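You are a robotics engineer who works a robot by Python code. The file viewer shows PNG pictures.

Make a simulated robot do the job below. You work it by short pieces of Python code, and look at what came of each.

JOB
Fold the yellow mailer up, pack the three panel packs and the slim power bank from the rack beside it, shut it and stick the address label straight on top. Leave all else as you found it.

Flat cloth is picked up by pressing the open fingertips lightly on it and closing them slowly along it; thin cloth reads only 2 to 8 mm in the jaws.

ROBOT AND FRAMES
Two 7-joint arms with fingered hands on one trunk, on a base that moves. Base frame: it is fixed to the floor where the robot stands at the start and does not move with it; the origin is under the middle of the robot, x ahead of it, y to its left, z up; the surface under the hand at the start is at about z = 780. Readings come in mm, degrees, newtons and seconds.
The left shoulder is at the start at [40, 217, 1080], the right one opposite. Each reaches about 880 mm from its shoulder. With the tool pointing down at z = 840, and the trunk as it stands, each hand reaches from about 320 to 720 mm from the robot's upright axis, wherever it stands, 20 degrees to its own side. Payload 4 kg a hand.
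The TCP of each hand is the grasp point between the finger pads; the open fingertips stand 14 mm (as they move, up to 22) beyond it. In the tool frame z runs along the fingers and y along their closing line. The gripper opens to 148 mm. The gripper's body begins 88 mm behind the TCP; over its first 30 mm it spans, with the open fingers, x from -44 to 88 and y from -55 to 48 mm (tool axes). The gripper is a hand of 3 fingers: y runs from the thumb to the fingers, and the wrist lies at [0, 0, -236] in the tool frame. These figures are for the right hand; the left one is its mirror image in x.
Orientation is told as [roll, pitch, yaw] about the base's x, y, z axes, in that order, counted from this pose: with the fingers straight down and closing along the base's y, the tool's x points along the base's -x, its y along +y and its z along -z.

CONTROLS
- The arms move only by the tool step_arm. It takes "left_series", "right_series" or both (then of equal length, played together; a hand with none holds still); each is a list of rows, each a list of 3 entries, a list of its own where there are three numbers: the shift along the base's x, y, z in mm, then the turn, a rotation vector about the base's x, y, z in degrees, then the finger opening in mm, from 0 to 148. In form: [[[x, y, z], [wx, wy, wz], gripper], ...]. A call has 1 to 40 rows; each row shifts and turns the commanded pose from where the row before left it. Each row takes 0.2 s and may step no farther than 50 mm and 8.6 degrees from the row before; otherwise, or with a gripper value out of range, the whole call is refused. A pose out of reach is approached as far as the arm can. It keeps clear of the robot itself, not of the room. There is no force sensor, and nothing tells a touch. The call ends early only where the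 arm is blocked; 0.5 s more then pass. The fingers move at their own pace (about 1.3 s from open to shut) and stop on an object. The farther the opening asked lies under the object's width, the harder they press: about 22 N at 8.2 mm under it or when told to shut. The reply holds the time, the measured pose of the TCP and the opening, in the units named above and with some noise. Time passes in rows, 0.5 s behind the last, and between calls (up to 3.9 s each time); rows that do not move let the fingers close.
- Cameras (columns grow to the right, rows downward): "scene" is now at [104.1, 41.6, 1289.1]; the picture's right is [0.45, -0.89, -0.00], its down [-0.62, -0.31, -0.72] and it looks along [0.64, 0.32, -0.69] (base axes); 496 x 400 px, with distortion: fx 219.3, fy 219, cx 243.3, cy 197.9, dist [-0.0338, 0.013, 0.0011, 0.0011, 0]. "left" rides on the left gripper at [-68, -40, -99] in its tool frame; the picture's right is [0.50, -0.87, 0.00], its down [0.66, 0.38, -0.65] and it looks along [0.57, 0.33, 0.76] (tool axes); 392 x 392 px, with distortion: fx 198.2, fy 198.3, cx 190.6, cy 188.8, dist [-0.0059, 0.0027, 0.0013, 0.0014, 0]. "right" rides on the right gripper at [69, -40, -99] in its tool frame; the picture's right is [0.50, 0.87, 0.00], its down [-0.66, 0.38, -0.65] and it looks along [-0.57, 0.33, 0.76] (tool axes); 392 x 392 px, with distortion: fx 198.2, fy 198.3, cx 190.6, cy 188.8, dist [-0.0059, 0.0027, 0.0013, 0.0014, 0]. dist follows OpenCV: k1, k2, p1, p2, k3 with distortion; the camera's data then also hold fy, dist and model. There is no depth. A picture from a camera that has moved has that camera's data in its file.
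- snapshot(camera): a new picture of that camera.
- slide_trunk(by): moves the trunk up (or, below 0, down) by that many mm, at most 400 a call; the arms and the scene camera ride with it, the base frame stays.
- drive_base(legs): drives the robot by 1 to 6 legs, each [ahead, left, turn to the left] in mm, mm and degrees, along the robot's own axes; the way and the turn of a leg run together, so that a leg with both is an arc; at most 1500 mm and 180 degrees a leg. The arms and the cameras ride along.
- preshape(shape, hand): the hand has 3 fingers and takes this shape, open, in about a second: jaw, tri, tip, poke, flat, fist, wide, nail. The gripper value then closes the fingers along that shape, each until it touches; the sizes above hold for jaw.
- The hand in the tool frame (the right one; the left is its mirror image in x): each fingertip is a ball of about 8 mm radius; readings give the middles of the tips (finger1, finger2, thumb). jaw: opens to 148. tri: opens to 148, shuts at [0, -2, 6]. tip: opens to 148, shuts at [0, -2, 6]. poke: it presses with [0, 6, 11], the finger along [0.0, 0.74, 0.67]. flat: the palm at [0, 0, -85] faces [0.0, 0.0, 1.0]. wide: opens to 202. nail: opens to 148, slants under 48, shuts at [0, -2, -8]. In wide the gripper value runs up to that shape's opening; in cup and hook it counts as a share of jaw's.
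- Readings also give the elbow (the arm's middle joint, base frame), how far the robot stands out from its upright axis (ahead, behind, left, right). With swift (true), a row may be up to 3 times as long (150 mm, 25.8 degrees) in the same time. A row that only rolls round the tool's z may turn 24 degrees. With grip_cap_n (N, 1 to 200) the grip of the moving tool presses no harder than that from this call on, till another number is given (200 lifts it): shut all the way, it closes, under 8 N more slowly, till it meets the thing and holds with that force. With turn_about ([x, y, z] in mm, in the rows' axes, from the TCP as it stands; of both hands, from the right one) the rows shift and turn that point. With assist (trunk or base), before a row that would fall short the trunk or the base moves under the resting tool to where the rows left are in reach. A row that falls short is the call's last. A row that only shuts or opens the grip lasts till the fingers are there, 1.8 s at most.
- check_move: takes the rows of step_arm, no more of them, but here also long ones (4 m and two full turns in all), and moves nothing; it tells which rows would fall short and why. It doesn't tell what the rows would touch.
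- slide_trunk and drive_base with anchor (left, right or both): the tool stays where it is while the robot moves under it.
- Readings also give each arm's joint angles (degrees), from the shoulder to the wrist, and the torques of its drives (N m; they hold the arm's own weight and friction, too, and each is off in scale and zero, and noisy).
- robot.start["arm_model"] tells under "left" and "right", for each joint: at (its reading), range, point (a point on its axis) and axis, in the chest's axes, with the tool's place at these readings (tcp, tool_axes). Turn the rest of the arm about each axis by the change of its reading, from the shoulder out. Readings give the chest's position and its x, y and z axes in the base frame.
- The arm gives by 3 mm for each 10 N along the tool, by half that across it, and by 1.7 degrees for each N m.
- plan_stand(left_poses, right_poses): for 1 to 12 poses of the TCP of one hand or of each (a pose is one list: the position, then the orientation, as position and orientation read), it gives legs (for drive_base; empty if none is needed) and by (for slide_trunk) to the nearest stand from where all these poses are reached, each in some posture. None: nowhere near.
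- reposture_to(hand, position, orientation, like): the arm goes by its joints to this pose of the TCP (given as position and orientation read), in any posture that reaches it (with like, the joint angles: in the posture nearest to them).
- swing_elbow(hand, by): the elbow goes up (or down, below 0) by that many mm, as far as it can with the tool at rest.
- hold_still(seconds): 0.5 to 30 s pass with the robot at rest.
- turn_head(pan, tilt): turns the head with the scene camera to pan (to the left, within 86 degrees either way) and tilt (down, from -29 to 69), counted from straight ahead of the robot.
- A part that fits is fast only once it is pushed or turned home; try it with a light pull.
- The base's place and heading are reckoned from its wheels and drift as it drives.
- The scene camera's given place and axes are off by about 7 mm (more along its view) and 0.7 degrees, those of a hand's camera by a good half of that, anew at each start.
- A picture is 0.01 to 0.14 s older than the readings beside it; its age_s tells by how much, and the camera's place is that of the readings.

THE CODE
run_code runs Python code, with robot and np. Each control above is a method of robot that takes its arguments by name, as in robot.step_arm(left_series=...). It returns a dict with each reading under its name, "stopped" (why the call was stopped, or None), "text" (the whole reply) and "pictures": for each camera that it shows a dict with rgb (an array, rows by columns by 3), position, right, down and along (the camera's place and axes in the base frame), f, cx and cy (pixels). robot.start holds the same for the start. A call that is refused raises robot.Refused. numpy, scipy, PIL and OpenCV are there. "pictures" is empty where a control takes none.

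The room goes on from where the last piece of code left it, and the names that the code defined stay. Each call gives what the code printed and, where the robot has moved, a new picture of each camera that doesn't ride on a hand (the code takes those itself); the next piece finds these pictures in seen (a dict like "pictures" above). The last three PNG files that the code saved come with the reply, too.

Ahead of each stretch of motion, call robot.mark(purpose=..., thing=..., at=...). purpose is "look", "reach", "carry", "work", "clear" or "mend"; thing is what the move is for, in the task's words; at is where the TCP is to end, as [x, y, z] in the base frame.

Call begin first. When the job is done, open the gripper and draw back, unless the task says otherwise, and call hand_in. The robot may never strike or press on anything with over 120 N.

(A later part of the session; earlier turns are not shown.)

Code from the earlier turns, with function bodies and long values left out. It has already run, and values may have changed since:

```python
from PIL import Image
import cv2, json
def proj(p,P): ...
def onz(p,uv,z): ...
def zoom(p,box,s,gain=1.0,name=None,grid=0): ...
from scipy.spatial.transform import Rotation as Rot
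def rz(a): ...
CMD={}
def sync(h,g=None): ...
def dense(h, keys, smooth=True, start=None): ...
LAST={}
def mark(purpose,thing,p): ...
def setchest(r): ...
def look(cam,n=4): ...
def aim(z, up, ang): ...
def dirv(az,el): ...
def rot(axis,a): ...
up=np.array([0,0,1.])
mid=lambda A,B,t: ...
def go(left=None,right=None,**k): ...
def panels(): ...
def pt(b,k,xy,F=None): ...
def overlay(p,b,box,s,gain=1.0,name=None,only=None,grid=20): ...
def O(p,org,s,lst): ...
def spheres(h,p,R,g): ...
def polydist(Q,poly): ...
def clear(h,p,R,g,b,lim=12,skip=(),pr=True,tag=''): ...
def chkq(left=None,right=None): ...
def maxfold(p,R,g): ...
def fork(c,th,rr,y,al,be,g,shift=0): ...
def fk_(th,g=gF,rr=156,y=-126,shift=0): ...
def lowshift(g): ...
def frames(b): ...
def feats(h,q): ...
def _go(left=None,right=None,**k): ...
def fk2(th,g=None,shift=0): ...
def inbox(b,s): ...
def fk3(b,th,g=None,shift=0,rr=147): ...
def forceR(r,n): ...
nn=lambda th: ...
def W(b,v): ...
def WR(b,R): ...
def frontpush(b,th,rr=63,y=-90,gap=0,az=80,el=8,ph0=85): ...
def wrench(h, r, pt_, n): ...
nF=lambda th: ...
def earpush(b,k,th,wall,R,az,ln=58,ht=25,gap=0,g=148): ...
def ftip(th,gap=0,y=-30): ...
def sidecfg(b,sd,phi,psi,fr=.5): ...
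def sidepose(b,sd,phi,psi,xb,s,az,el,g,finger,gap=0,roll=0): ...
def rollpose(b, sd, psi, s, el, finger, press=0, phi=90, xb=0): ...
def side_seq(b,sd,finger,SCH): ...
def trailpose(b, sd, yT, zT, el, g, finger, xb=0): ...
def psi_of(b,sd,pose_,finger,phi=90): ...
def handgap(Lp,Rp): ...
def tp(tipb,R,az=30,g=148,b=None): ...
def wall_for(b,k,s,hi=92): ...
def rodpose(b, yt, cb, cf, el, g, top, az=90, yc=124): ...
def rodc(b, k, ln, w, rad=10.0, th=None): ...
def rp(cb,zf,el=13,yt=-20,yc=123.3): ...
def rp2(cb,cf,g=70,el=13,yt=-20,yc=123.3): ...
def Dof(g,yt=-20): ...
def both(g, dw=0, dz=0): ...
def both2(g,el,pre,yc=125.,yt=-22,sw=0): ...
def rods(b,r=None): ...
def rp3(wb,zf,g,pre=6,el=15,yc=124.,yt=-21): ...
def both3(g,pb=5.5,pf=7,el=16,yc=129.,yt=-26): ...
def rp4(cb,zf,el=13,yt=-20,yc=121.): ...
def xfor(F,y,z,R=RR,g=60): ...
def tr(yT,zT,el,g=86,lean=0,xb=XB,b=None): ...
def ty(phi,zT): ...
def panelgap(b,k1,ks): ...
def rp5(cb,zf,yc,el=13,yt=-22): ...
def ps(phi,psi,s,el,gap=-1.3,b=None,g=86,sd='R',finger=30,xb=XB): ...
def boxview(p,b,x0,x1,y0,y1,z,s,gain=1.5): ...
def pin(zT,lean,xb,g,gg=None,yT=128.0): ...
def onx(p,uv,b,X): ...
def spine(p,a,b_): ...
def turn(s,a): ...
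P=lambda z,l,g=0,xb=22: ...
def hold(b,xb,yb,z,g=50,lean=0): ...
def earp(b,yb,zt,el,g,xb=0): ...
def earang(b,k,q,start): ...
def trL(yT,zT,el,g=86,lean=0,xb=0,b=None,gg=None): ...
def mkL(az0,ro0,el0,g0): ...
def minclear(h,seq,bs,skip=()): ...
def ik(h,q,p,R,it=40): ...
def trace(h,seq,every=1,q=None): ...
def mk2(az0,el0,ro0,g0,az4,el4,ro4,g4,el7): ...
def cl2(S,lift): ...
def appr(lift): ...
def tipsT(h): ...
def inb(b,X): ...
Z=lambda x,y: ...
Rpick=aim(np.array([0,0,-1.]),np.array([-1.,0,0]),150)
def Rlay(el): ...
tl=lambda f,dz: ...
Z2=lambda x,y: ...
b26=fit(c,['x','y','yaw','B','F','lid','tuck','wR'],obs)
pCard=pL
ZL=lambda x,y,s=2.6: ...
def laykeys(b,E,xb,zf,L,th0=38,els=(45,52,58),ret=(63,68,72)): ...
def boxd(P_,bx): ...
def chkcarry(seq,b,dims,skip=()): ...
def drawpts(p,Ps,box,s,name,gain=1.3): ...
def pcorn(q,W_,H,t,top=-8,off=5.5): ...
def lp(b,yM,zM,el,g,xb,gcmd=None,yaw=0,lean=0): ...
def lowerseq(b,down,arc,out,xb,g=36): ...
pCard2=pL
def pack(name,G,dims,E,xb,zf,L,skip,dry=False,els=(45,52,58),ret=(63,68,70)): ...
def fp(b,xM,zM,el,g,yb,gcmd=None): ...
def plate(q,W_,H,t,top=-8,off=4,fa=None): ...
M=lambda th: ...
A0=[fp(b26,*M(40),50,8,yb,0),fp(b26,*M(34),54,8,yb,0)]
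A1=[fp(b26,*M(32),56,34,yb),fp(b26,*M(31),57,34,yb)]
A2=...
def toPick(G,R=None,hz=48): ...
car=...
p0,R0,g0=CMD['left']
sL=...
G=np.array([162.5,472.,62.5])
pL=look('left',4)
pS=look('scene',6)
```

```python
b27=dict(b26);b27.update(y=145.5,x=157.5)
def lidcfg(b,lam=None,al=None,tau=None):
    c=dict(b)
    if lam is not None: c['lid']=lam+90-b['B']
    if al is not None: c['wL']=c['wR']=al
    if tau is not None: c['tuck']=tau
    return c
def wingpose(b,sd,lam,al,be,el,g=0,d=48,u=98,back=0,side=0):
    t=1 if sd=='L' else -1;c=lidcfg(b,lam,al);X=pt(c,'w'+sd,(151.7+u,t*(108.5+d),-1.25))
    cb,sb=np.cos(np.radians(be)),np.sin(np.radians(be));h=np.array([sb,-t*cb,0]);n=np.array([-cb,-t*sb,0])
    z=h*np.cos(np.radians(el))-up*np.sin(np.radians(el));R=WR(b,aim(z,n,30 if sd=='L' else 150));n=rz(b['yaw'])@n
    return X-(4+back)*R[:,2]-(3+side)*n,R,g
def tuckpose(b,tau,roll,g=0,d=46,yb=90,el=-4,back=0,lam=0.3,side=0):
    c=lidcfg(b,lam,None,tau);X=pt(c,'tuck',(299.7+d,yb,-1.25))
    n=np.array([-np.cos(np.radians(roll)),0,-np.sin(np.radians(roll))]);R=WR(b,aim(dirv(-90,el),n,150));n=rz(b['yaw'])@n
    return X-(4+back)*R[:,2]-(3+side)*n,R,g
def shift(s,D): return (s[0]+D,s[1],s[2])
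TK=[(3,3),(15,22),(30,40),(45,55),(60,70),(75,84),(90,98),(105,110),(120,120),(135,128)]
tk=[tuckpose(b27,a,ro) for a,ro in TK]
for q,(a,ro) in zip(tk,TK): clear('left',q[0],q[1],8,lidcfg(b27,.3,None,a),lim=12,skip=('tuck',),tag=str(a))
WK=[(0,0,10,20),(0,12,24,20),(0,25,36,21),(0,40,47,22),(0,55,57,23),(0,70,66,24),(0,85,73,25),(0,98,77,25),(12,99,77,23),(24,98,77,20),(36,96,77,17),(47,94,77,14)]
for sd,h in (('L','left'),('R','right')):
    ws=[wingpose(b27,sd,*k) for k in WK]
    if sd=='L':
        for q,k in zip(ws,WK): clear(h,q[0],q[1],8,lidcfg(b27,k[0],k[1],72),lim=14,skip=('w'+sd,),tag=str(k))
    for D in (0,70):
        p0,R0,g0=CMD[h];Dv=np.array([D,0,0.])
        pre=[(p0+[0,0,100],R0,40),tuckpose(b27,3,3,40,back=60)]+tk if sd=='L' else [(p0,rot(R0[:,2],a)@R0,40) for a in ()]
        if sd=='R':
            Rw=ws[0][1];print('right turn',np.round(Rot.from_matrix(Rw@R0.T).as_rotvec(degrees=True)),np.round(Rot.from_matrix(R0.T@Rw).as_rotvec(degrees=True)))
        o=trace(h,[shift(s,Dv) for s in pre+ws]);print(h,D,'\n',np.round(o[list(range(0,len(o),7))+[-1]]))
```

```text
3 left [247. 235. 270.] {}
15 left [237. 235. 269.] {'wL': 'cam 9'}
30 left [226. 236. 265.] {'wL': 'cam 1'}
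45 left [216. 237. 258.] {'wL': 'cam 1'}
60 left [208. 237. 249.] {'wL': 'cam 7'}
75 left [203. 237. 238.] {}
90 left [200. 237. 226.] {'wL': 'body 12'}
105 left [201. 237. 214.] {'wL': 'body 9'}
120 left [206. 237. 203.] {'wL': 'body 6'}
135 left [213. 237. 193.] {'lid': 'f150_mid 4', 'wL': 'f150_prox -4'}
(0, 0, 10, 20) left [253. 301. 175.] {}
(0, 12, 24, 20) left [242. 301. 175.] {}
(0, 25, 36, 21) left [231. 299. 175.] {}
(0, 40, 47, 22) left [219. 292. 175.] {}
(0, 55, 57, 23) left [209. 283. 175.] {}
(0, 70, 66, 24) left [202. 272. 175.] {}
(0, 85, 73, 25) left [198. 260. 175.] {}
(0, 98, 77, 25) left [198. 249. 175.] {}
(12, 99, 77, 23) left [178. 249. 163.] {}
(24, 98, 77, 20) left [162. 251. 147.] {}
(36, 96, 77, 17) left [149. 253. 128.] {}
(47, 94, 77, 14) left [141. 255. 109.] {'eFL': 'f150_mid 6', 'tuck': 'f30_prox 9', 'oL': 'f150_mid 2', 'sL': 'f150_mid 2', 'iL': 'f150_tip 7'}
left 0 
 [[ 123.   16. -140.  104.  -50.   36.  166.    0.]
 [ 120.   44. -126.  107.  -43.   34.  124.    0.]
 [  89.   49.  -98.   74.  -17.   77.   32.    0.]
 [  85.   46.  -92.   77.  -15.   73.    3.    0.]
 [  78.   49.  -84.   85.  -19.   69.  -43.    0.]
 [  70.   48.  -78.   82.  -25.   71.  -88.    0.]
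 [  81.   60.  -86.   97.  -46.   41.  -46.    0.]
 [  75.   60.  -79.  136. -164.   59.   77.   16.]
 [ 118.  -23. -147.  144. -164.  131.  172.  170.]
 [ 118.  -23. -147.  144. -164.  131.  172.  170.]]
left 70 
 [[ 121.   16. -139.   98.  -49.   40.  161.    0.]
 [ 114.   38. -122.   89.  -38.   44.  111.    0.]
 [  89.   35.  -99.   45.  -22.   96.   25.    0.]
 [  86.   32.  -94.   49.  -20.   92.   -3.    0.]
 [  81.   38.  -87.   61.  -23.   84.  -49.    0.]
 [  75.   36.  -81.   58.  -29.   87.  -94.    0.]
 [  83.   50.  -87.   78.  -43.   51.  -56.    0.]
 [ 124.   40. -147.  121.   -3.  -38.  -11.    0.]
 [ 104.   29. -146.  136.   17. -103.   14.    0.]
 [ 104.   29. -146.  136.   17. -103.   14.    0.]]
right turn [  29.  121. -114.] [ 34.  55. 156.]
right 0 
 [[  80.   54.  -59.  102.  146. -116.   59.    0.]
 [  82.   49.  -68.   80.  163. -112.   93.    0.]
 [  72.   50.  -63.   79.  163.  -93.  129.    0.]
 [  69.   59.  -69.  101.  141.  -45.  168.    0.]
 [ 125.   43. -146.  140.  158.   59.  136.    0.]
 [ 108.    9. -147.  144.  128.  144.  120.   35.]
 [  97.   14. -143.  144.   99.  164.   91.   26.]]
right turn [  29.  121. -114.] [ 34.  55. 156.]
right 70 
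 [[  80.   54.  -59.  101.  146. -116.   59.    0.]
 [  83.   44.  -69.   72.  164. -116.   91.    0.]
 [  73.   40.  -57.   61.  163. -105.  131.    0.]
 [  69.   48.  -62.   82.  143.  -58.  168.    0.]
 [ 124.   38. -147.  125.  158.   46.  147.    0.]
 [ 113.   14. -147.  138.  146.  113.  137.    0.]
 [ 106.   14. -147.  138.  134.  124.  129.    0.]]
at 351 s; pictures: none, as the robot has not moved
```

```python
WK=[(0,0,12,20),(0,12,26,20),(0,25,37,21),(0,40,46,22),(0,55,53,23),(0,70,58,24),(0,85,61,25),(0,98,63,25),(12,99,63,23),(24,98,63,20),(36,96,63,18),(46,94,63,16)]
np.set_printoptions(linewidth=200,suppress=True)
for dz in (120,180):
  for sd,h in (('L','left'),('R','right')):
    ws=[wingpose(b27,sd,*k,u=104) for k in WK];Dv=np.array([0,0,-dz*1.]);p0,R0,g0=CMD[h]
    if sd=='L': pre=[shift(s,Dv) for s in [tuckpose(b27,3,3,40,back=60)]+tk]
    else: pre=[shift(wingpose(b27,sd,0,0,12,20,back=60),Dv)]
    o=trace(h,pre+[shift(s,Dv) for s in ws]);print(h,dz,'minq6',np.abs(o[:,5]).min().round(),'\n',np.round(o[list(range(0,len(o),6))+[-1]]))
for q,k in zip([wingpose(b27,'L',*k,u=104) for k in WK],WK): clear('left',q[0],q[1],8,lidcfg(b27,k[0],k[1],72),lim=14,skip=('wL',),tag=str(k))
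```

```text
left 120 minq6 5.0 
 [[ 119.   20. -142.  106.  -53.   26.  164.    0.]
 [  91.   51. -109.  100.  -37.   33.   90.    0.]
 [  72.   41.  -90.   55.  -26.   96.   10.    0.]
 [  69.   41.  -85.   68.  -23.   80.   -8.    0.]
 [  63.   44.  -79.   75.  -27.   76.  -48.    0.]
 [  57.   42.  -74.   72.  -32.   78.  -89.    0.]
 [  62.   47.  -76.   72.  -44.   68.  -86.    0.]
 [  83.   60. -112.  111.  -60.   -5.  -10.    0.]
 [  92.   45. -133.  134.   -1.  -70.  -19.    0.]
 [  77.   45. -136.  131.  -20.  -81.  -10.    0.]]
right 120 minq6 6.0 
 [[  79.   55.  -58.  102.  146. -116.   58.    0.]
 [  78.   52.  -66.   83.  158. -111.   83.    0.]
 [  68.   52.  -65.   76.  164.  -99.  109.    1.]
 [  59.   57.  -66.   83.  162.  -69.  133.    0.]
 [  58.   60.  -77.  104.  131.  -22.  156.    0.]
 [  97.   44. -135.  134.  145.   70.  124.    0.]
 [  76.   34. -139.  134.  110.  106.  113.    0.]
 [  76.   34. -139.  134.  110.  106.  113.    0.]]
left 180 minq6 1.0 
 [[ 119.   20. -142.  106.  -53.   25.  164.    0.]
 [  86.   51. -107.   98.  -38.   33.   87.    0.]
 [  66.   36.  -89.   44.  -31.  104.    1.    0.]
 [  64.   37.  -84.   60.  -27.   86.  -15.    0.]
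 [  58.   40.  -79.   66.  -30.   82.  -55.    0.]
 [  53.   38.  -74.   62.  -36.   86.  -98.    0.]
 [  57.   43.  -75.   64.  -44.   72.  -94.    0.]
 [  60.   59.  -91.  105.  -46.    1.  -38.    0.]
 [  69.   49. -114.  127.   -7.  -62.  -33.    0.]
 [  56.   49. -116.  121.  -31.  -67.  -20.    0.]]
right 180 minq6 8.0 
 [[  79.   55.  -58.  102.  145. -115.   58.    0.]
 [  75.   52.  -66.   83.  156. -110.   81.    0.]
 [  67.   52.  -69.   74.  164.  -95.  102.    1.]
 [  55.   55.  -68.   78.  164.  -69.  125.    0.]
 [  51.   56.  -75.   98.  143.  -21.  138.    0.]
 [  75.   49. -117.  127.  143.   64.  114.    0.]
 [  57.   40. -121.  124.  110.   88.  113.    0.]
 [  57.   40. -121.  124.  110.   88.  113.    0.]]
(0, 0, 12, 20) left [253. 301. 181.] {}
(0, 12, 26, 20) left [242. 301. 181.] {}
(0, 25, 37, 21) left [231. 299. 181.] {}
(0, 40, 46, 22) left [219. 292. 181.] {}
(0, 55, 53, 23) left [210. 284. 181.] {}
(0, 70, 58, 24) left [203. 273. 181.] {}
(0, 85, 61, 25) left [199. 261. 181.] {}
(0, 98, 63, 25) left [199. 250. 181.] {}
(12, 99, 63, 23) left [178. 250. 169.] {}
(24, 98, 63, 20) left [161. 252. 153.] {}
(36, 96, 63, 18) left [147. 254. 133.] {}
(46, 94, 63, 16) left [138. 256. 115.] {'eFL': 'f150_mid 13', 'tuck': 'f30_prox 6', 'oL': 'f150_mid 9', 'sL': 'f150_mid 9', 'iL': 'f150_tip 13'}
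at 351 s; pictures: none, as the robot has not moved
```

```python
pD=look('scene',16);zoom(pD,(318,132,382,184),15,1.5,'s.png',grid=10)
def cardview(p,X=385.,y0=229,y1=660,z0=0,z1=200,s=2.4,tilt=0):
    ys=np.arange(y1,y0,-1/s);zs=np.arange(z1,z0,-1/s);Zz,Y=np.meshgrid(zs,ys,indexing='ij')
    P_=np.stack([X+Zz.ravel()*np.sin(np.radians(tilt)),Y.ravel(),Zz.ravel()*np.cos(np.radians(tilt))],1)
    uv=proj(p,P_).reshape(*Y.shape,2).astype(np.float32);return np.clip(cv2.remap(p['f32'],uv[...,0],uv[...,1],cv2.INTER_CUBIC),0,255).astype(np.uint8)
for tl_ in (0,10,20,30):
    print(tl_,np.round(proj(pD,[[385+h*np.sin(np.radians(tl_)),229,h*np.cos(np.radians(tl_))] for h in (260,280,300,320)]),0).tolist())
Image.fromarray(np.vstack([cardview(pCard,tilt=20),cardview(pCard2,tilt=20)])).save('l.png')
pR=look('right',6);zoom(pR,(0,0,392,392),2.2,1.2,'r.png',grid=40);
```

```text
0 [[232.0, 118.0], [232.0, 111.0], [232.0, 103.0], [231.0, 95.0]]
10 [[234.0, 113.0], [234.0, 106.0], [234.0, 98.0], [234.0, 91.0]]
20 [[236.0, 112.0], [236.0, 105.0], [237.0, 98.0], [237.0, 90.0]]
30 [[238.0, 113.0], [238.0, 106.0], [238.0, 100.0], [239.0, 93.0]]
at 351 s; pictures: s.png, l.png, r.png
```

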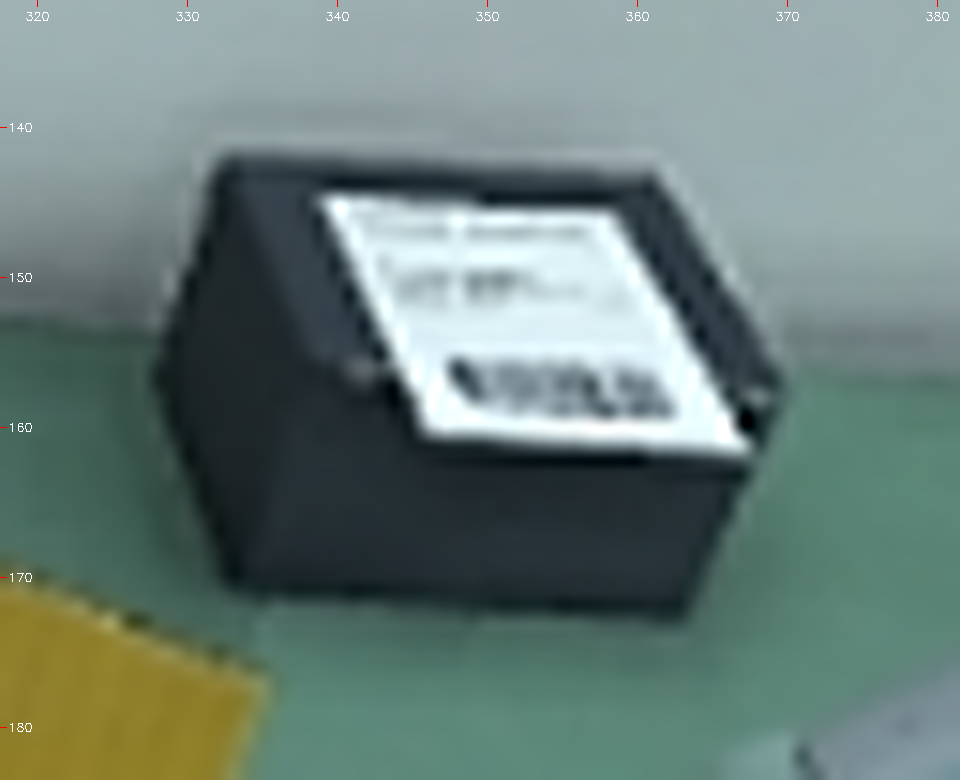

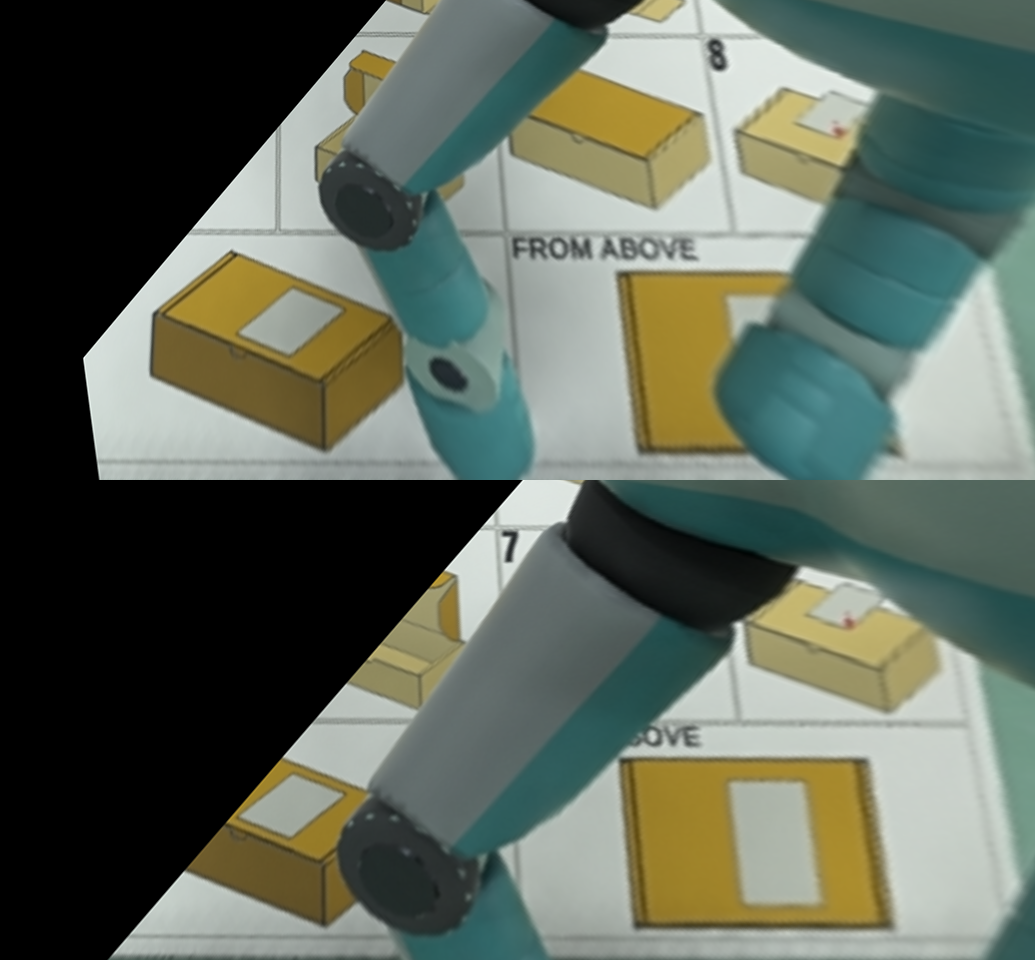

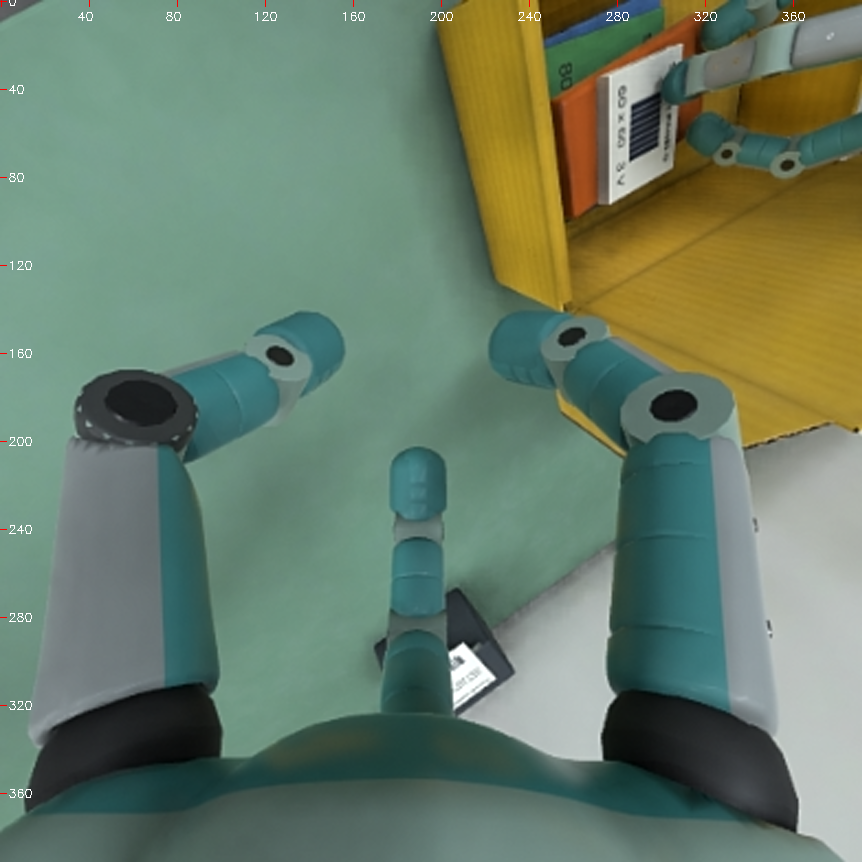

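```python
def mkW(e0,e1,e2,bm=62):
    f=bm/63
    return [(0,a,12+(b_-12)*f,e0+(e1-e0)*min(1,a/50)) for _,a,b_,_ in WK[:8]]+[(l,a,bm,e1+(e2-e1)*l/45) for l,a in ((12,99),(24,98),(35,96),(45,94))]
for e0,e1,e2 in ((30,42,18),(35,50,18)):
    W2=mkW(e0,e1,e2)
    print([ (k[:2],clear('left',*wingpose(b27,'L',*k,u=100)[:2],8,lidcfg(b27,k[0],k[1],74),lim=10,skip=('wL',),pr=False)) for k in W2[5:]])
    for dz in (60,110,160):
        Dv=np.array([0,0,-dz*1.]);sh=lambda S:[shift(s,Dv) for s in S]
        Ls=sh([tuckpose(b27,3,3,40,back=60)]+tk+[wingpose(b27,'L',*W2[0],u=100,back=50)]+[wingpose(b27,'L',*k,u=100) for k in W2])
        Rs=sh([wingpose(b27,'R',*W2[0],u=100,back=50)]+[wingpose(b27,'R',*k,u=100) for k in W2])
        oL=trace('left',Ls);oR=trace('right',Rs)
        print((e0,e1,e2),dz,'L',np.abs(oL[:,5]).min().round(),oL[-1].round(),'R',np.abs(oR[:,5]).min().round(),oR[-1].round())
        print('   ',chkq(Ls,None)[:150]);print('   ',chkq(None,Rs)[:150])
```

```text
[((0, 70), {}), ((0, 85), {}), ((0, 98), {'tuck': 'f-90_mid 10'}), ((12, 99), {}), ((24, 98), {}), ((35, 96), {}), ((45, 94), {'tuck': 'f30_prox 6', 'oL': 'f150_mid 9', 'sL': 'f150_mid 9'})]
(30, 42, 18) 60 L 22.0 [  24.   53.  -52.  144. -164.   65.   67.  143.] R 1.0 [  92.   29. -147.  143.  117.  111.  118.    0.]
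    left hand would fall short: row 21, 22, 23, 24 (row 21: joint 5 at its end (1 is at the shoulder); short by 8.0 mm and 2.0 degrees; another posture of
    right hand would fall short: row 5, 6, 7, 8, 9, 10, 11, 12, 13 (row 5: joint 3, 5 at its end (1 is at the shoulder); short by 15.0 mm and 11.0 degrees
(30, 42, 18) 110 L 21.0 [  -3.   27.  -17.  133. -164.   53.   20.   22.] R 3.0 [  84.   29. -147.  136.  113.  109.  119.    0.]
    every row is in reach
    right hand would fall short: row 5, 6, 7, 8, 9 (row 5: joint 3, 5 at its end (1 is at the shoulder); short by 6.0 mm and 5.0 degrees; another posture 
(30, 42, 18) 160 L 20.0 [  -7.   24.  -17.  124. -164.   42.   14.    1.] R 17.0 [-12. -23.  15. 128.  58. -73. 172.   7.]
    every row is in reach
    right hand would fall short: row 6, 7, 8, 9 (row 6: joint 3, 5 at its end (1 is at the shoulder); short by 6.0 mm and 4.0 degrees; another posture of 
[((0, 70), {}), ((0, 85), {}), ((0, 98), {'tuck': 'f-90_mid 6'}), ((12, 99), {'tuck': 'f-90_mid 9'}), ((24, 98), {}), ((35, 96), {'tuck': 'f30_prox 10'}), ((45, 94), {'tuck': 'f30_prox 6', 'oL': 'f150_mid 9', 'sL': 'f150_mid 9'})]
(35, 50, 18) 60 L 22.0 [  32.   56.  -61.  144. -164.   68.   74.  172.] R 4.0 [  92.   29. -147.  143.  117.  111.  118.    0.]
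    left hand would fall short: row 22, 23, 24 (row 22: joint 5 at its end (1 is at the shoulder); short by 19.0 mm and 7.0 degrees; another posture of th
    right hand would fall short: row 4, 5, 6, 7, 8, 9, 10, 11, 12, 13 (row 4: joint 3, 7 at its end (1 is at the shoulder); short by 7.0 mm and 6.0 degree
(35, 50, 18) 110 L 21.0 [   0.   35.  -26.  134. -164.   51.   36.   48.] R 1.0 [  84.   29. -147.  136.  113.  109.  119.    0.]
    left hand would fall short: row 21, 22, 23, 24 (row 21: joint 5 at its end (1 is at the shoulder); short by 6.0 mm and 2.0 degrees; another posture of
    right hand would fall short: row 4, 5, 6, 7, 8, 9, 10 (row 4: joint 3, 7 at its end (1 is at the shoulder); short by 6.0 mm and 5.0 degrees; another p
(35, 50, 18) 160 L 20.0 [  -7.   24.  -17.  124. -164.   42.   14.    2.] R 5.0 [  77.   28. -147.  128.  110.  107.  122.    0.]
    left hand would fall short: row 21, 22, 23, 24 (row 21: joint 5 at its end (1 is at the shoulder); short by 15.0 mm and 5.0 degrees; another posture o
    right hand would fall short: row 5, 6, 7, 8, 9 (row 5: joint 3, 5 at its end (1 is at the shoulder); short by 13.0 mm and 10.0 degrees; another postur
at 351 s; pictures: scene
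```

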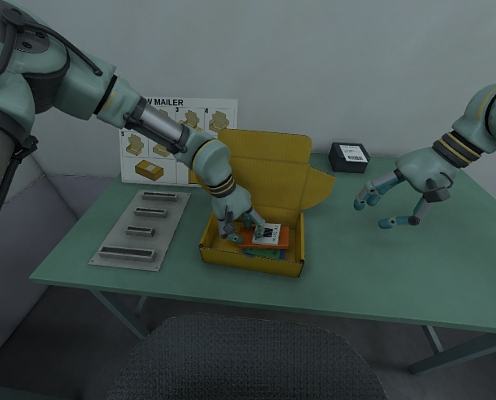

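```python
def wingpose(b,sd,lam,al,be,el,g=0,d=48,u=100,back=0,side=0):
    t=1 if sd=='L' else -1;c=lidcfg(b,lam,al);X=pt(c,'w'+sd,(151.7+u,t*(108.5+d),-1.25))
    cb,sb=np.cos(np.radians(be)),np.sin(np.radians(be));h=np.array([sb,-t*cb,0]);n=np.array([-cb,-t*sb,0])
    z=h*np.cos(np.radians(el))-up*np.sin(np.radians(el));R=WR(b,aim(z,n,30 if sd=='L' else -90));n=rz(b['yaw'])@n
    return X-(4+back)*R[:,2]-(3+side)*n,R,g
for dz in (120,170):
    Dv=np.array([0,0,-dz*1.]);sh=lambda S:[shift(s,Dv) for s in S]
    for e in ((0,0,14),(8,8,15)):
        W2=mkW(*e);Ls=sh([tuckpose(b27,3,3,40,back=60)]+tk+[wingpose(b27,'L',*W2[0],back=50)]+[wingpose(b27,'L',*k) for k in W2]);o=trace('left',Ls)
        print('L',dz,e,np.abs(o[:,5]).min().round(),o[-1].round(),chkq(Ls,None)[:110])
    for e in ((40,44,18),(48,50,20)):
        W2=mkW(*e);Rs=sh([wingpose(b27,'R',*W2[0],back=50)]+[wingpose(b27,'R',*k) for k in W2]);o=trace('right',Rs)
        print('R',dz,e,np.abs(o[:,5]).min().round(),o[:,4].max().round(),o[-1].round(),chkq(None,Rs)[:110])
for sd,h,e in (('L','left',(0,0,14)),('R','right',(40,44,18))):
    print([(k[:2],clear(h,*wingpose(b27,sd,*k)[:2],8,lidcfg(b27,k[0],k[1],74),lim=12,skip=('w'+sd,),pr=False)) for k in mkW(*e)])
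```

```text
L 120 (0, 0, 14) 4.0 [   0.   38.  -32.  129.   13.  -37. -111.    0.] every row is in reach
L 120 (8, 8, 15) 0.0 [ 17.  51. -57. 129. -10. -43. -73.   0.] every row is in reach
R 120 (40, 44, 18) 58.0 141.0 [ 21.  44. -64. 134.  -5. -65. 172.   0.] every row is in reach
R 120 (48, 50, 20) 67.0 141.0 [ 21.  44. -63. 135.  -0. -67. 170.   0.] every row is in reach
L 170 (0, 0, 14) 4.0 [  -5.   33.  -28.  120.   15.  -27. -124.    0.] every row is in reach
L 170 (8, 8, 15) 6.0 [  4.  43. -44. 121. -11. -30. -89.   0.] every row is in reach
R 170 (40, 44, 18) 52.0 140.0 [ 14.  42. -62. 126. -15. -55. 172.   0.] every row is in reach
R 170 (48, 50, 20) 58.0 140.0 [ 17.  43. -64. 127. -11. -58. 172.   0.] every row is in reach
[((0, 0), {}), ((0, 12), {}), ((0, 25), {}), ((0, 40), {}), ((0, 55), {}), ((0, 70), {}), ((0, 85), {}), ((0, 98), {}), ((12, 99), {}), ((24, 98), {}), ((35, 96), {}), ((45, 94), {'tuck': 'f30_prox 10', 'oL': 'f150_mid 8', 'sL': 'f150_mid 8', 'iL': 'f150_tip 12'})]
[((0, 0), {}), ((0, 12), {}), ((0, 25), {}), ((0, 40), {}), ((0, 55), {}), ((0, 70), {}), ((0, 85), {}), ((0, 98), {'tuck': 'f30_mid 9'}), ((12, 99), {'tuck': 'f30_mid 11'}), ((24, 98), {}), ((35, 96), {'tuck': 'f-90_prox 11'}), ((45, 94), {'tuck': 'f-90_prox 6', 'oR': 'f150_mid 9', 'sR': 'f150_mid 9'})]
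at 351 s; pictures: scene
```

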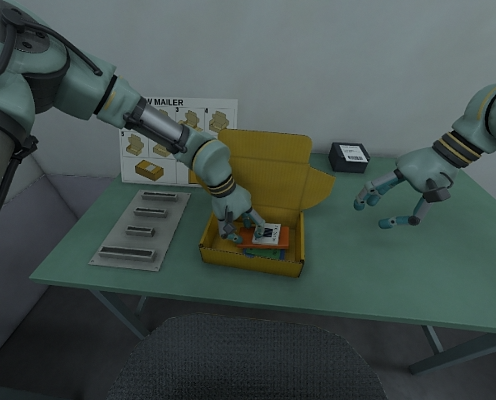

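```python
mark('clear','white panel pack',CMD['left'][0]+[0,0,130])
r=robot.slide_trunk(by=130,anchor='right');print(r['stopped'],r['chest position']);setchest(r);LAST['r']=r;sync('left');sync('right');print(CMD['left'][0],CMD['right'][0])
pS=look('scene',10);overlay(pS,b27,(150,130,350,320),5,1.3,'s.png')
```

```text
None [106.4, 552.1, 1211.0]
[158.3 164.2 178.7] [ 146.4 -103.2  179.7]
at 353 s; pictures: scene, s.png
```

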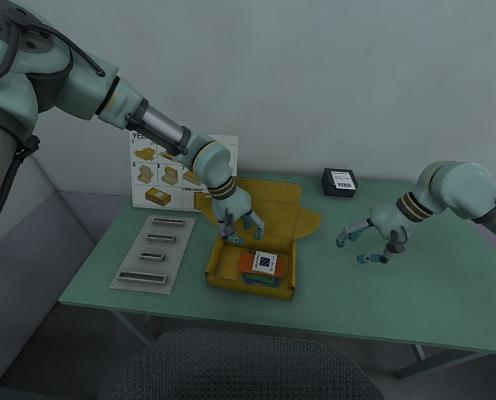

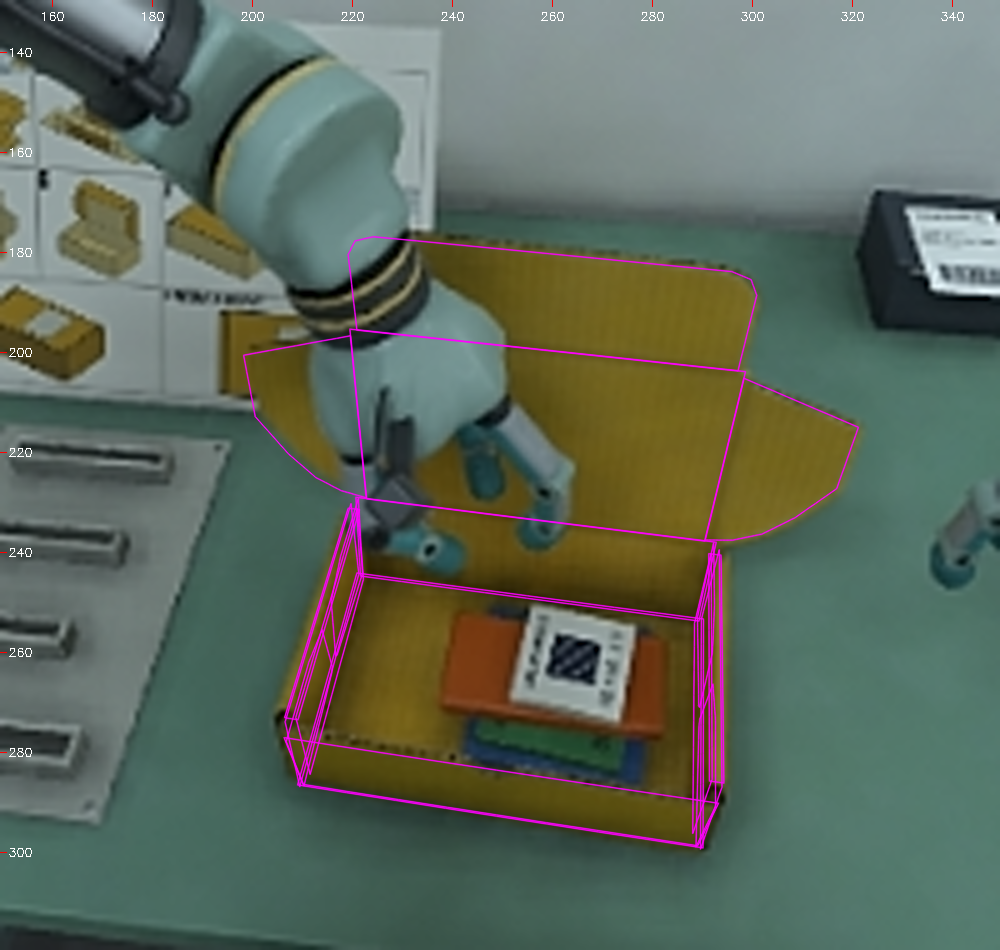

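```python
WR_=mkW(40,44,18);WL_=mkW(0,0,14)
pre=tuckpose(b27,3,3,44,back=42,side=3);p0,R0,_=CMD['left']
sL=dense('left',[(4,np.array([165,245,236.]),mid(R0,pre[1],.4),40),(4,np.array([200,305,268.]),mid(R0,pre[1],.8),44),(3,pre[0]+[-6,10,2],pre[1],44),(2,*pre)])
preR=wingpose(b27,'R',*WR_[0],g=44,back=50,side=3)
sR=dense('right',[(13,*preR)])
print(minclear('left',sL,[b27]*13),minclear('right',sR,[b27]*13));t=chkq(sL+tk,sR);print(t);assert 'every' in t
mark('reach','yellow mailer',pre[0]);r=go(sL,sR)
pL=look('left',4);pR=look('right',4);pS=look('scene',8)
overlay(pL,b27,(0,0,392,392),2.4,1.2,'l.png',only=['tuck','lid','wL','wR'],grid=40);overlay(pR,b27,(0,0,392,392),2.4,1.2,'r.png',only=['tuck','lid','wR','oR','iL','B'],grid=40);overlay(pS,b27,(150,130,350,320),5,1.3,'s.png');
```

```text
(21.0, 'wL f-90_mid') (19.0, 'wR f30_tip')
every row is in reach
t 358.4 stopped: None
left at [252.9 278.2 268. ] err [0.7 1.7 1.2] rot err [-0.2  0.1  0.1] gap 42.3 
   tips [[-26.6, 14.9, 5.6], [25.8, 15.2, 5.7], [-0.3, -30.1, 5.0]] 
   q [67.2, 40.1, -78.7, 57.8, -32.9, 92.1, 15.7] tau [20.0, 3.59, 6.87, 1.18, 0.51, 0.3, 0.1] elbow [ -7.7 562.8 321.3]
right at [229.4 -55.5 212.8] err [0.3 1.3 2.3] rot err [-0.2 -0.1  0.1] gap 42.7 
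   tips [[26.5, 14.5, 6.4], [-26.2, 14.6, 5.6], [-0.3, -29.9, 6.0]] 
   q [56.4, 51.3, -49.0, 93.7, 126.4, -78.9, 66.8] tau [12.98, 5.91, 6.0, 2.3, 0.47, 0.58, 0.02] elbow [ -65.4 -352.   313.7]
at 358 s; pictures: scene, l.png, r.png, s.png
```

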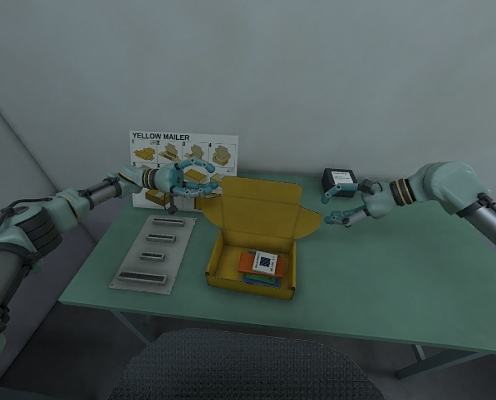

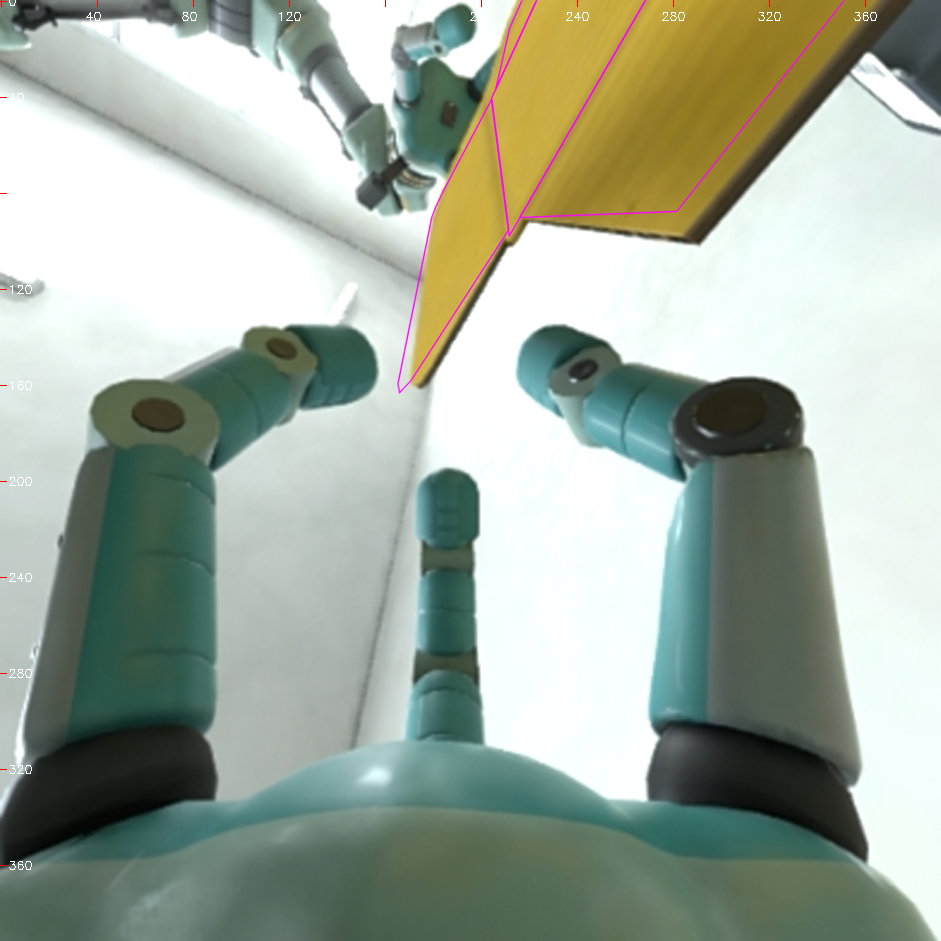

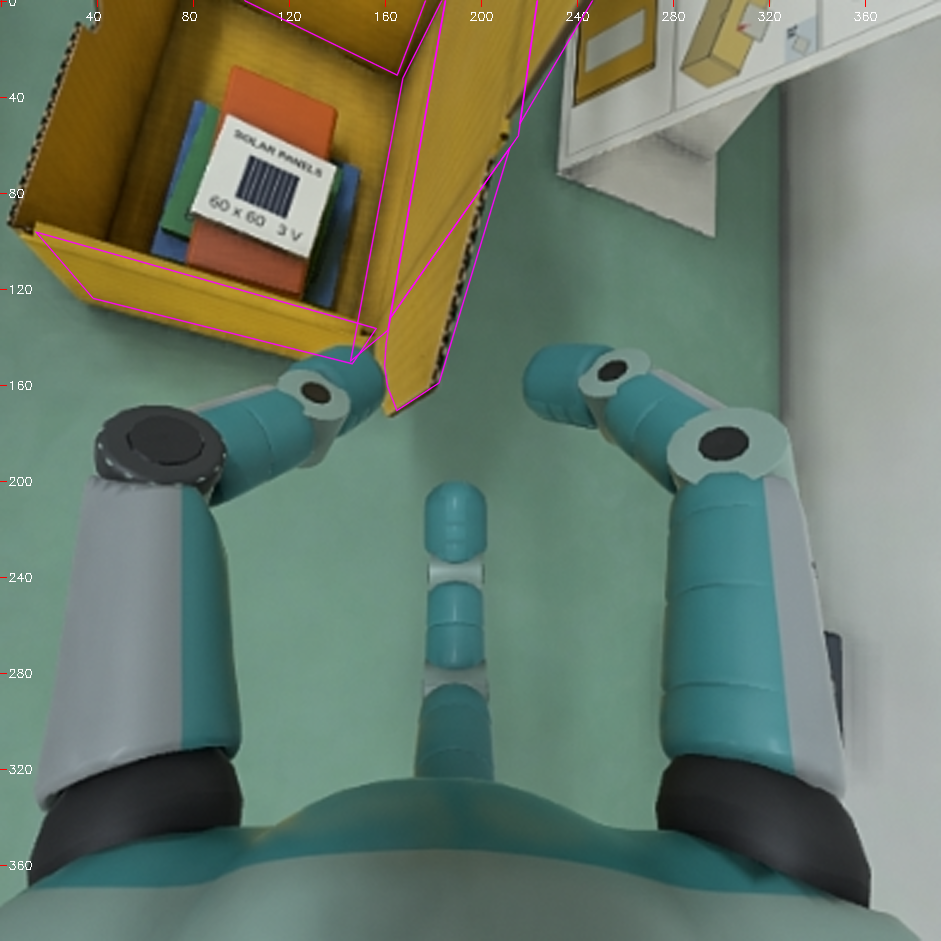

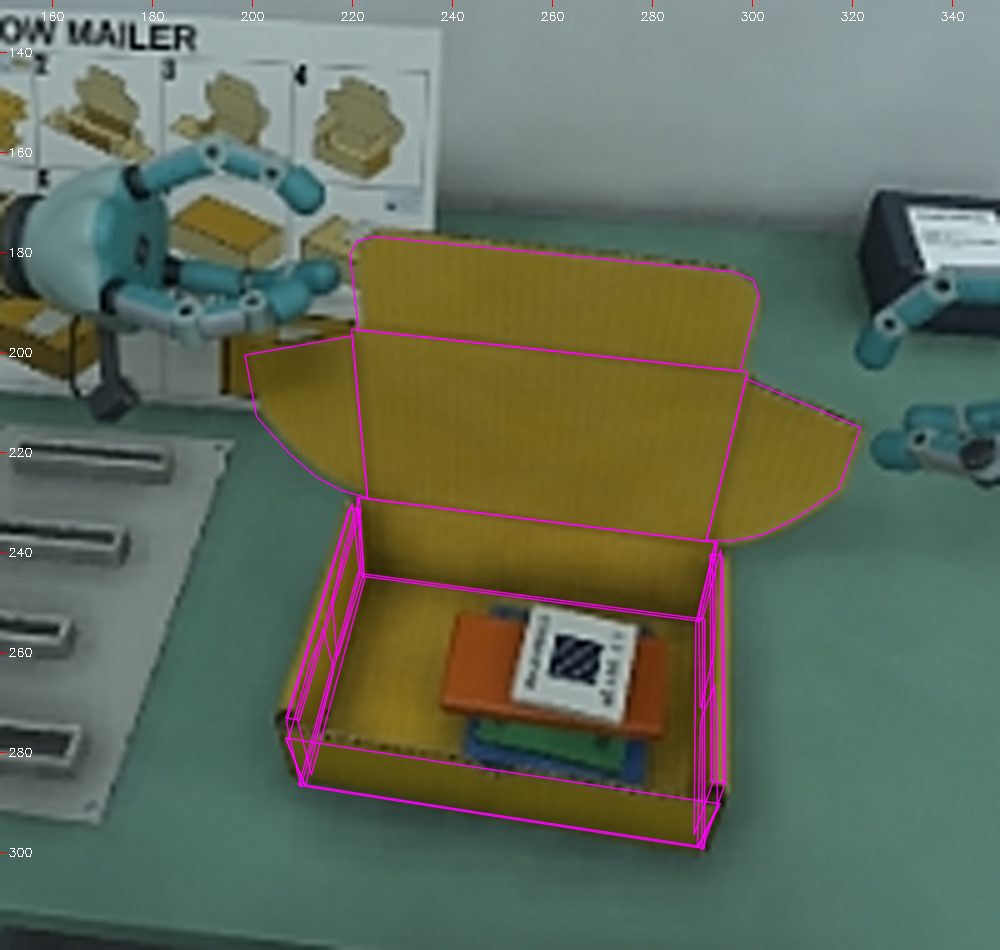

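```python
b27.update(tuck=1.)
TK=[(1,3),(14,20),(29,38),(45,55),(60,70),(75,84),(90,98),(104,109),(117,119),(129,126),(139,131)]
tp=lambda a,ro,**k:tuckpose(b27,a,ro,**{**dict(yb=92,el=-7,d=45),**k})
tk=[shift(tp(a,ro),np.array([0,0,-1. if 0<i<4 else 0])) for i,(a,ro) in enumerate(TK)]
print([(a,clear('left',q[0],q[1],8,lidcfg(b27,.3,None,a),lim=8,skip=('tuck',),pr=False)) for q,(a,ro) in zip(tk,TK)])
ap=dense('left',[(3,*tp(1,3,g=42,side=2))])+[tk[0],tk[0]]
t=chkq(ap+tk,None);print(t);assert 'every' in t
mark('reach','yellow mailer',tk[0][0]);r=go(ap,None,grip_cap_n=20,quiet=True);print(r['left_finger_gap'],r['left_fingertips'])
mark('work','yellow mailer',tk[-1][0]);r=go(tk[1:6],None)
pL=look('left',4);pR=look('right',4);pS=look('scene',8);c=lidcfg(b27,.3,None,75)
overlay(pL,c,(0,0,392,392),2.2,1.2,'l.png',only=['tuck','lid','wL','wR'],grid=40);overlay(pS,c,(150,130,350,320),5,1.3,'s.png');
```

```text
[(1, {}), (14, {}), (29, {'wL': 'cam -1'}), (45, {'wL': 'cam -1'}), (60, {'wL': 'cam 6'}), (75, {}), (90, {}), (104, {}), (117, {'wL': 'body 7'}), (129, {'lid': 'f150_mid 7', 'wL': 'f150_prox -1'}), (139, {'lid': 'f150_mid 0', 'wL': 'f150_prox -9'})]
every row is in reach
0.0 [[-8.2, 6.0, 5.9], [5.6, 4.2, 5.6], [-0.1, -4.7, 5.8]]
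t 364.0 stopped: None
left at [202.7 240.5 242.5] err [-1.   1.3  4.8] rot err [-0.3 -0.2 -0.5] gap 0.0 
   tips [[-4.8, 8.0, 5.8], [7.7, 1.5, 3.9], [-0.1, -4.7, 5.8]] 
   q [51.0, 40.5, -59.0, 73.0, -41.7, 81.5, -56.2] tau [13.64, 5.52, 4.14, 0.28, -0.92, -0.66, 0.04] elbow [-47.6 570.5 252.7]
right at [230.  -56.4 212.9] err [0.8 0.5 2.4] rot err [-0.3 -0.2  0.2] gap 42.7 
   tips [[26.5, 14.5, 6.4], [-26.2, 14.6, 5.6], [-0.3, -29.9, 6.0]] 
   q [56.5, 51.2, -49.0, 93.5, 126.5, -79.1, 66.8] tau [13.58, 6.3, 5.8, 2.02, 0.56, 0.46, 0.07] elbow [ -65.9 -350.6  308.1]
at 364 s; pictures: scene, l.png, s.png
```

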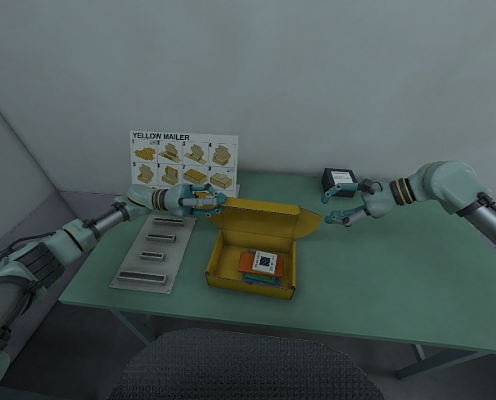

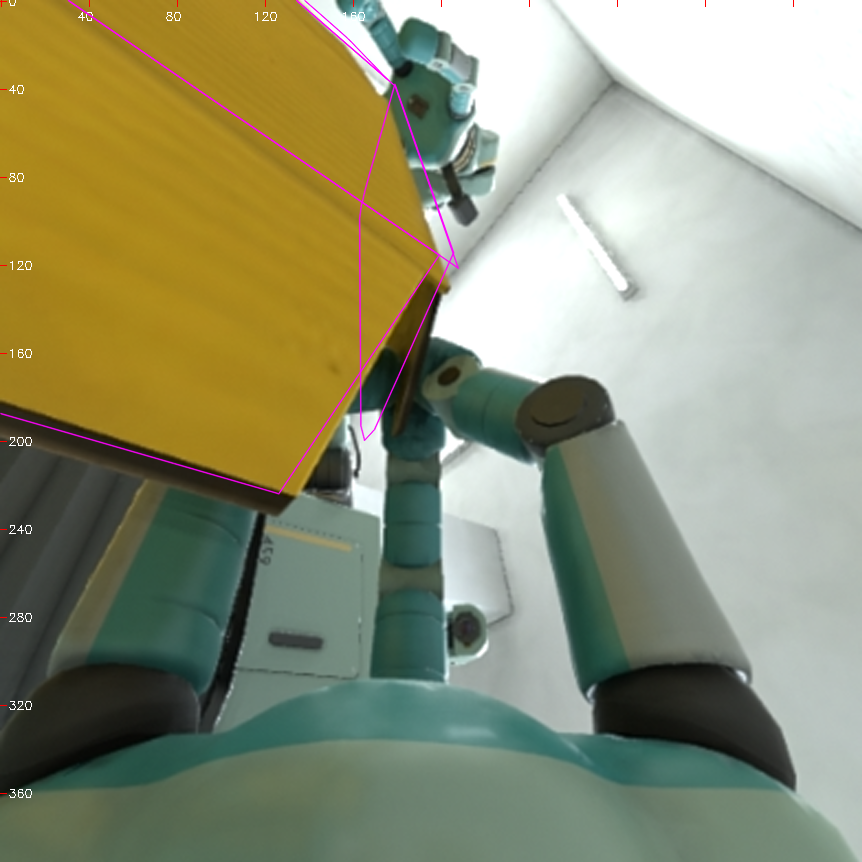

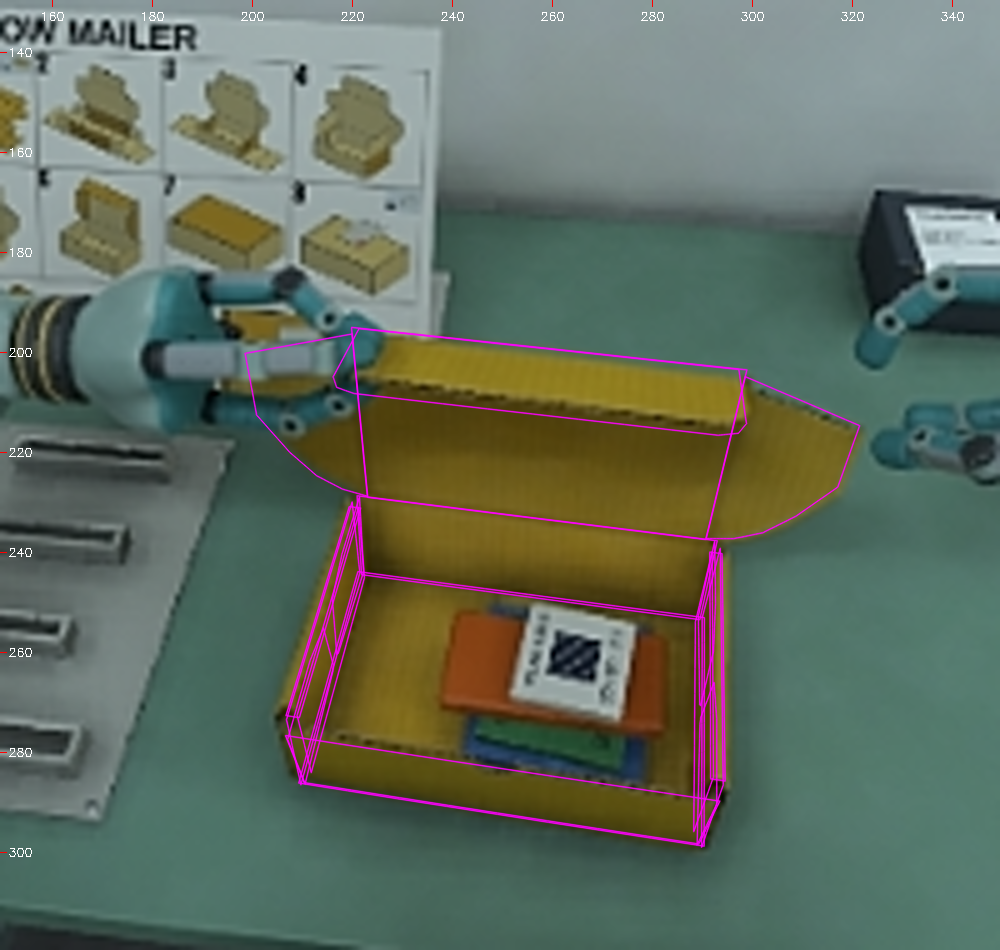

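```python
s1=tk[6:]+[tp(146,133)]*2
back=[tp(130,124),tp(112,114),tp(95,104),tp(82,96)]
rel=dense('left',[(2,*tp(80,96,g=30,side=3)),(2,*tp(78,104,g=40,side=3,back=36))],start=back[-1])
t=chkq(s1+back+rel,None);print(t);assert 'every' in t
r=go(s1,None);pS1=look('scene',4);overlay(pS1,lidcfg(b27,.3,None,135),(150,130,350,320),4,1.3,'r.png')
mark('clear','yellow mailer',rel[-1][0]);r=go(back+rel,None)
pL=look('left',4);pS=look('scene',8);c=lidcfg(b27,.3,None,70)
overlay(pL,c,(0,0,392,392),2.2,1.2,'l.png',only=['tuck','lid','wL','wR'],grid=40);overlay(pS,c,(150,130,350,320),5,1.3,'s.png');
```

```text
every row is in reach
t 366.6 stopped: None
left at [222.9 238.6 195.7] err [3.  0.3 7.7] rot err [-0.6 -0.3  0.1] gap 0.0 
   tips [[-7.3, 5.5, 5.8], [5.0, 0.7, 4.4], [0.1, -8.6, 7.2]] 
   q [46.9, 32.9, -51.5, 60.0, -53.5, 92.2, -111.5] tau [12.52, 5.43, 0.92, -0.31, -1.79, -1.25, 0.07] elbow [-38.4 529.8 226.1]
right at [228.8 -57.3 212. ] err [-0.4 -0.5  1.5] rot err [-0.1 -0.1  0.2] gap 42.7 
   tips [[26.5, 14.5, 6.4], [-26.2, 14.6, 5.6], [-0.3, -29.9, 6.0]] 
   q [56.5, 51.2, -49.0, 93.4, 126.5, -79.1, 66.8] tau [13.93, 4.8, 5.63, 1.52, 0.61, 0.45, 0.03] elbow [ -65.5 -352.3  308.1]
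t 369.5 stopped: None
left at [201.6 275.  233.7] err [-1.6  0.  -0.2] rot err [-0.1  0.3 -0. ] gap 39.6 
   tips [[-24.4, 14.3, 6.3], [24.4, 15.5, 5.6], [-0.2, -28.3, 6.1]] 
   q [48.4, 42.1, -54.7, 70.1, -46.0, 88.2, -78.2] tau [18.14, 5.49, 6.99, 2.08, 0.41, 0.37, 0.03] elbow [-56.2 578.  251. ]
right at [230.3 -56.3 212.3] err [1.1 0.5 1.8] rot err [-0.2 -0.   0.3] gap 42.7 
   tips [[26.5, 14.5, 6.4], [-26.2, 14.6, 5.6], [-0.3, -29.9, 6.0]] 
   q [56.4, 51.3, -49.0, 93.7, 126.4, -79.0, 66.8] tau [14.05, 5.04, 6.15, 1.92, 0.6, 0.49, -0.01] elbow [ -66.2 -351.3  307.3]
at 369 s; pictures: scene, r.png, l.png, s.png
```

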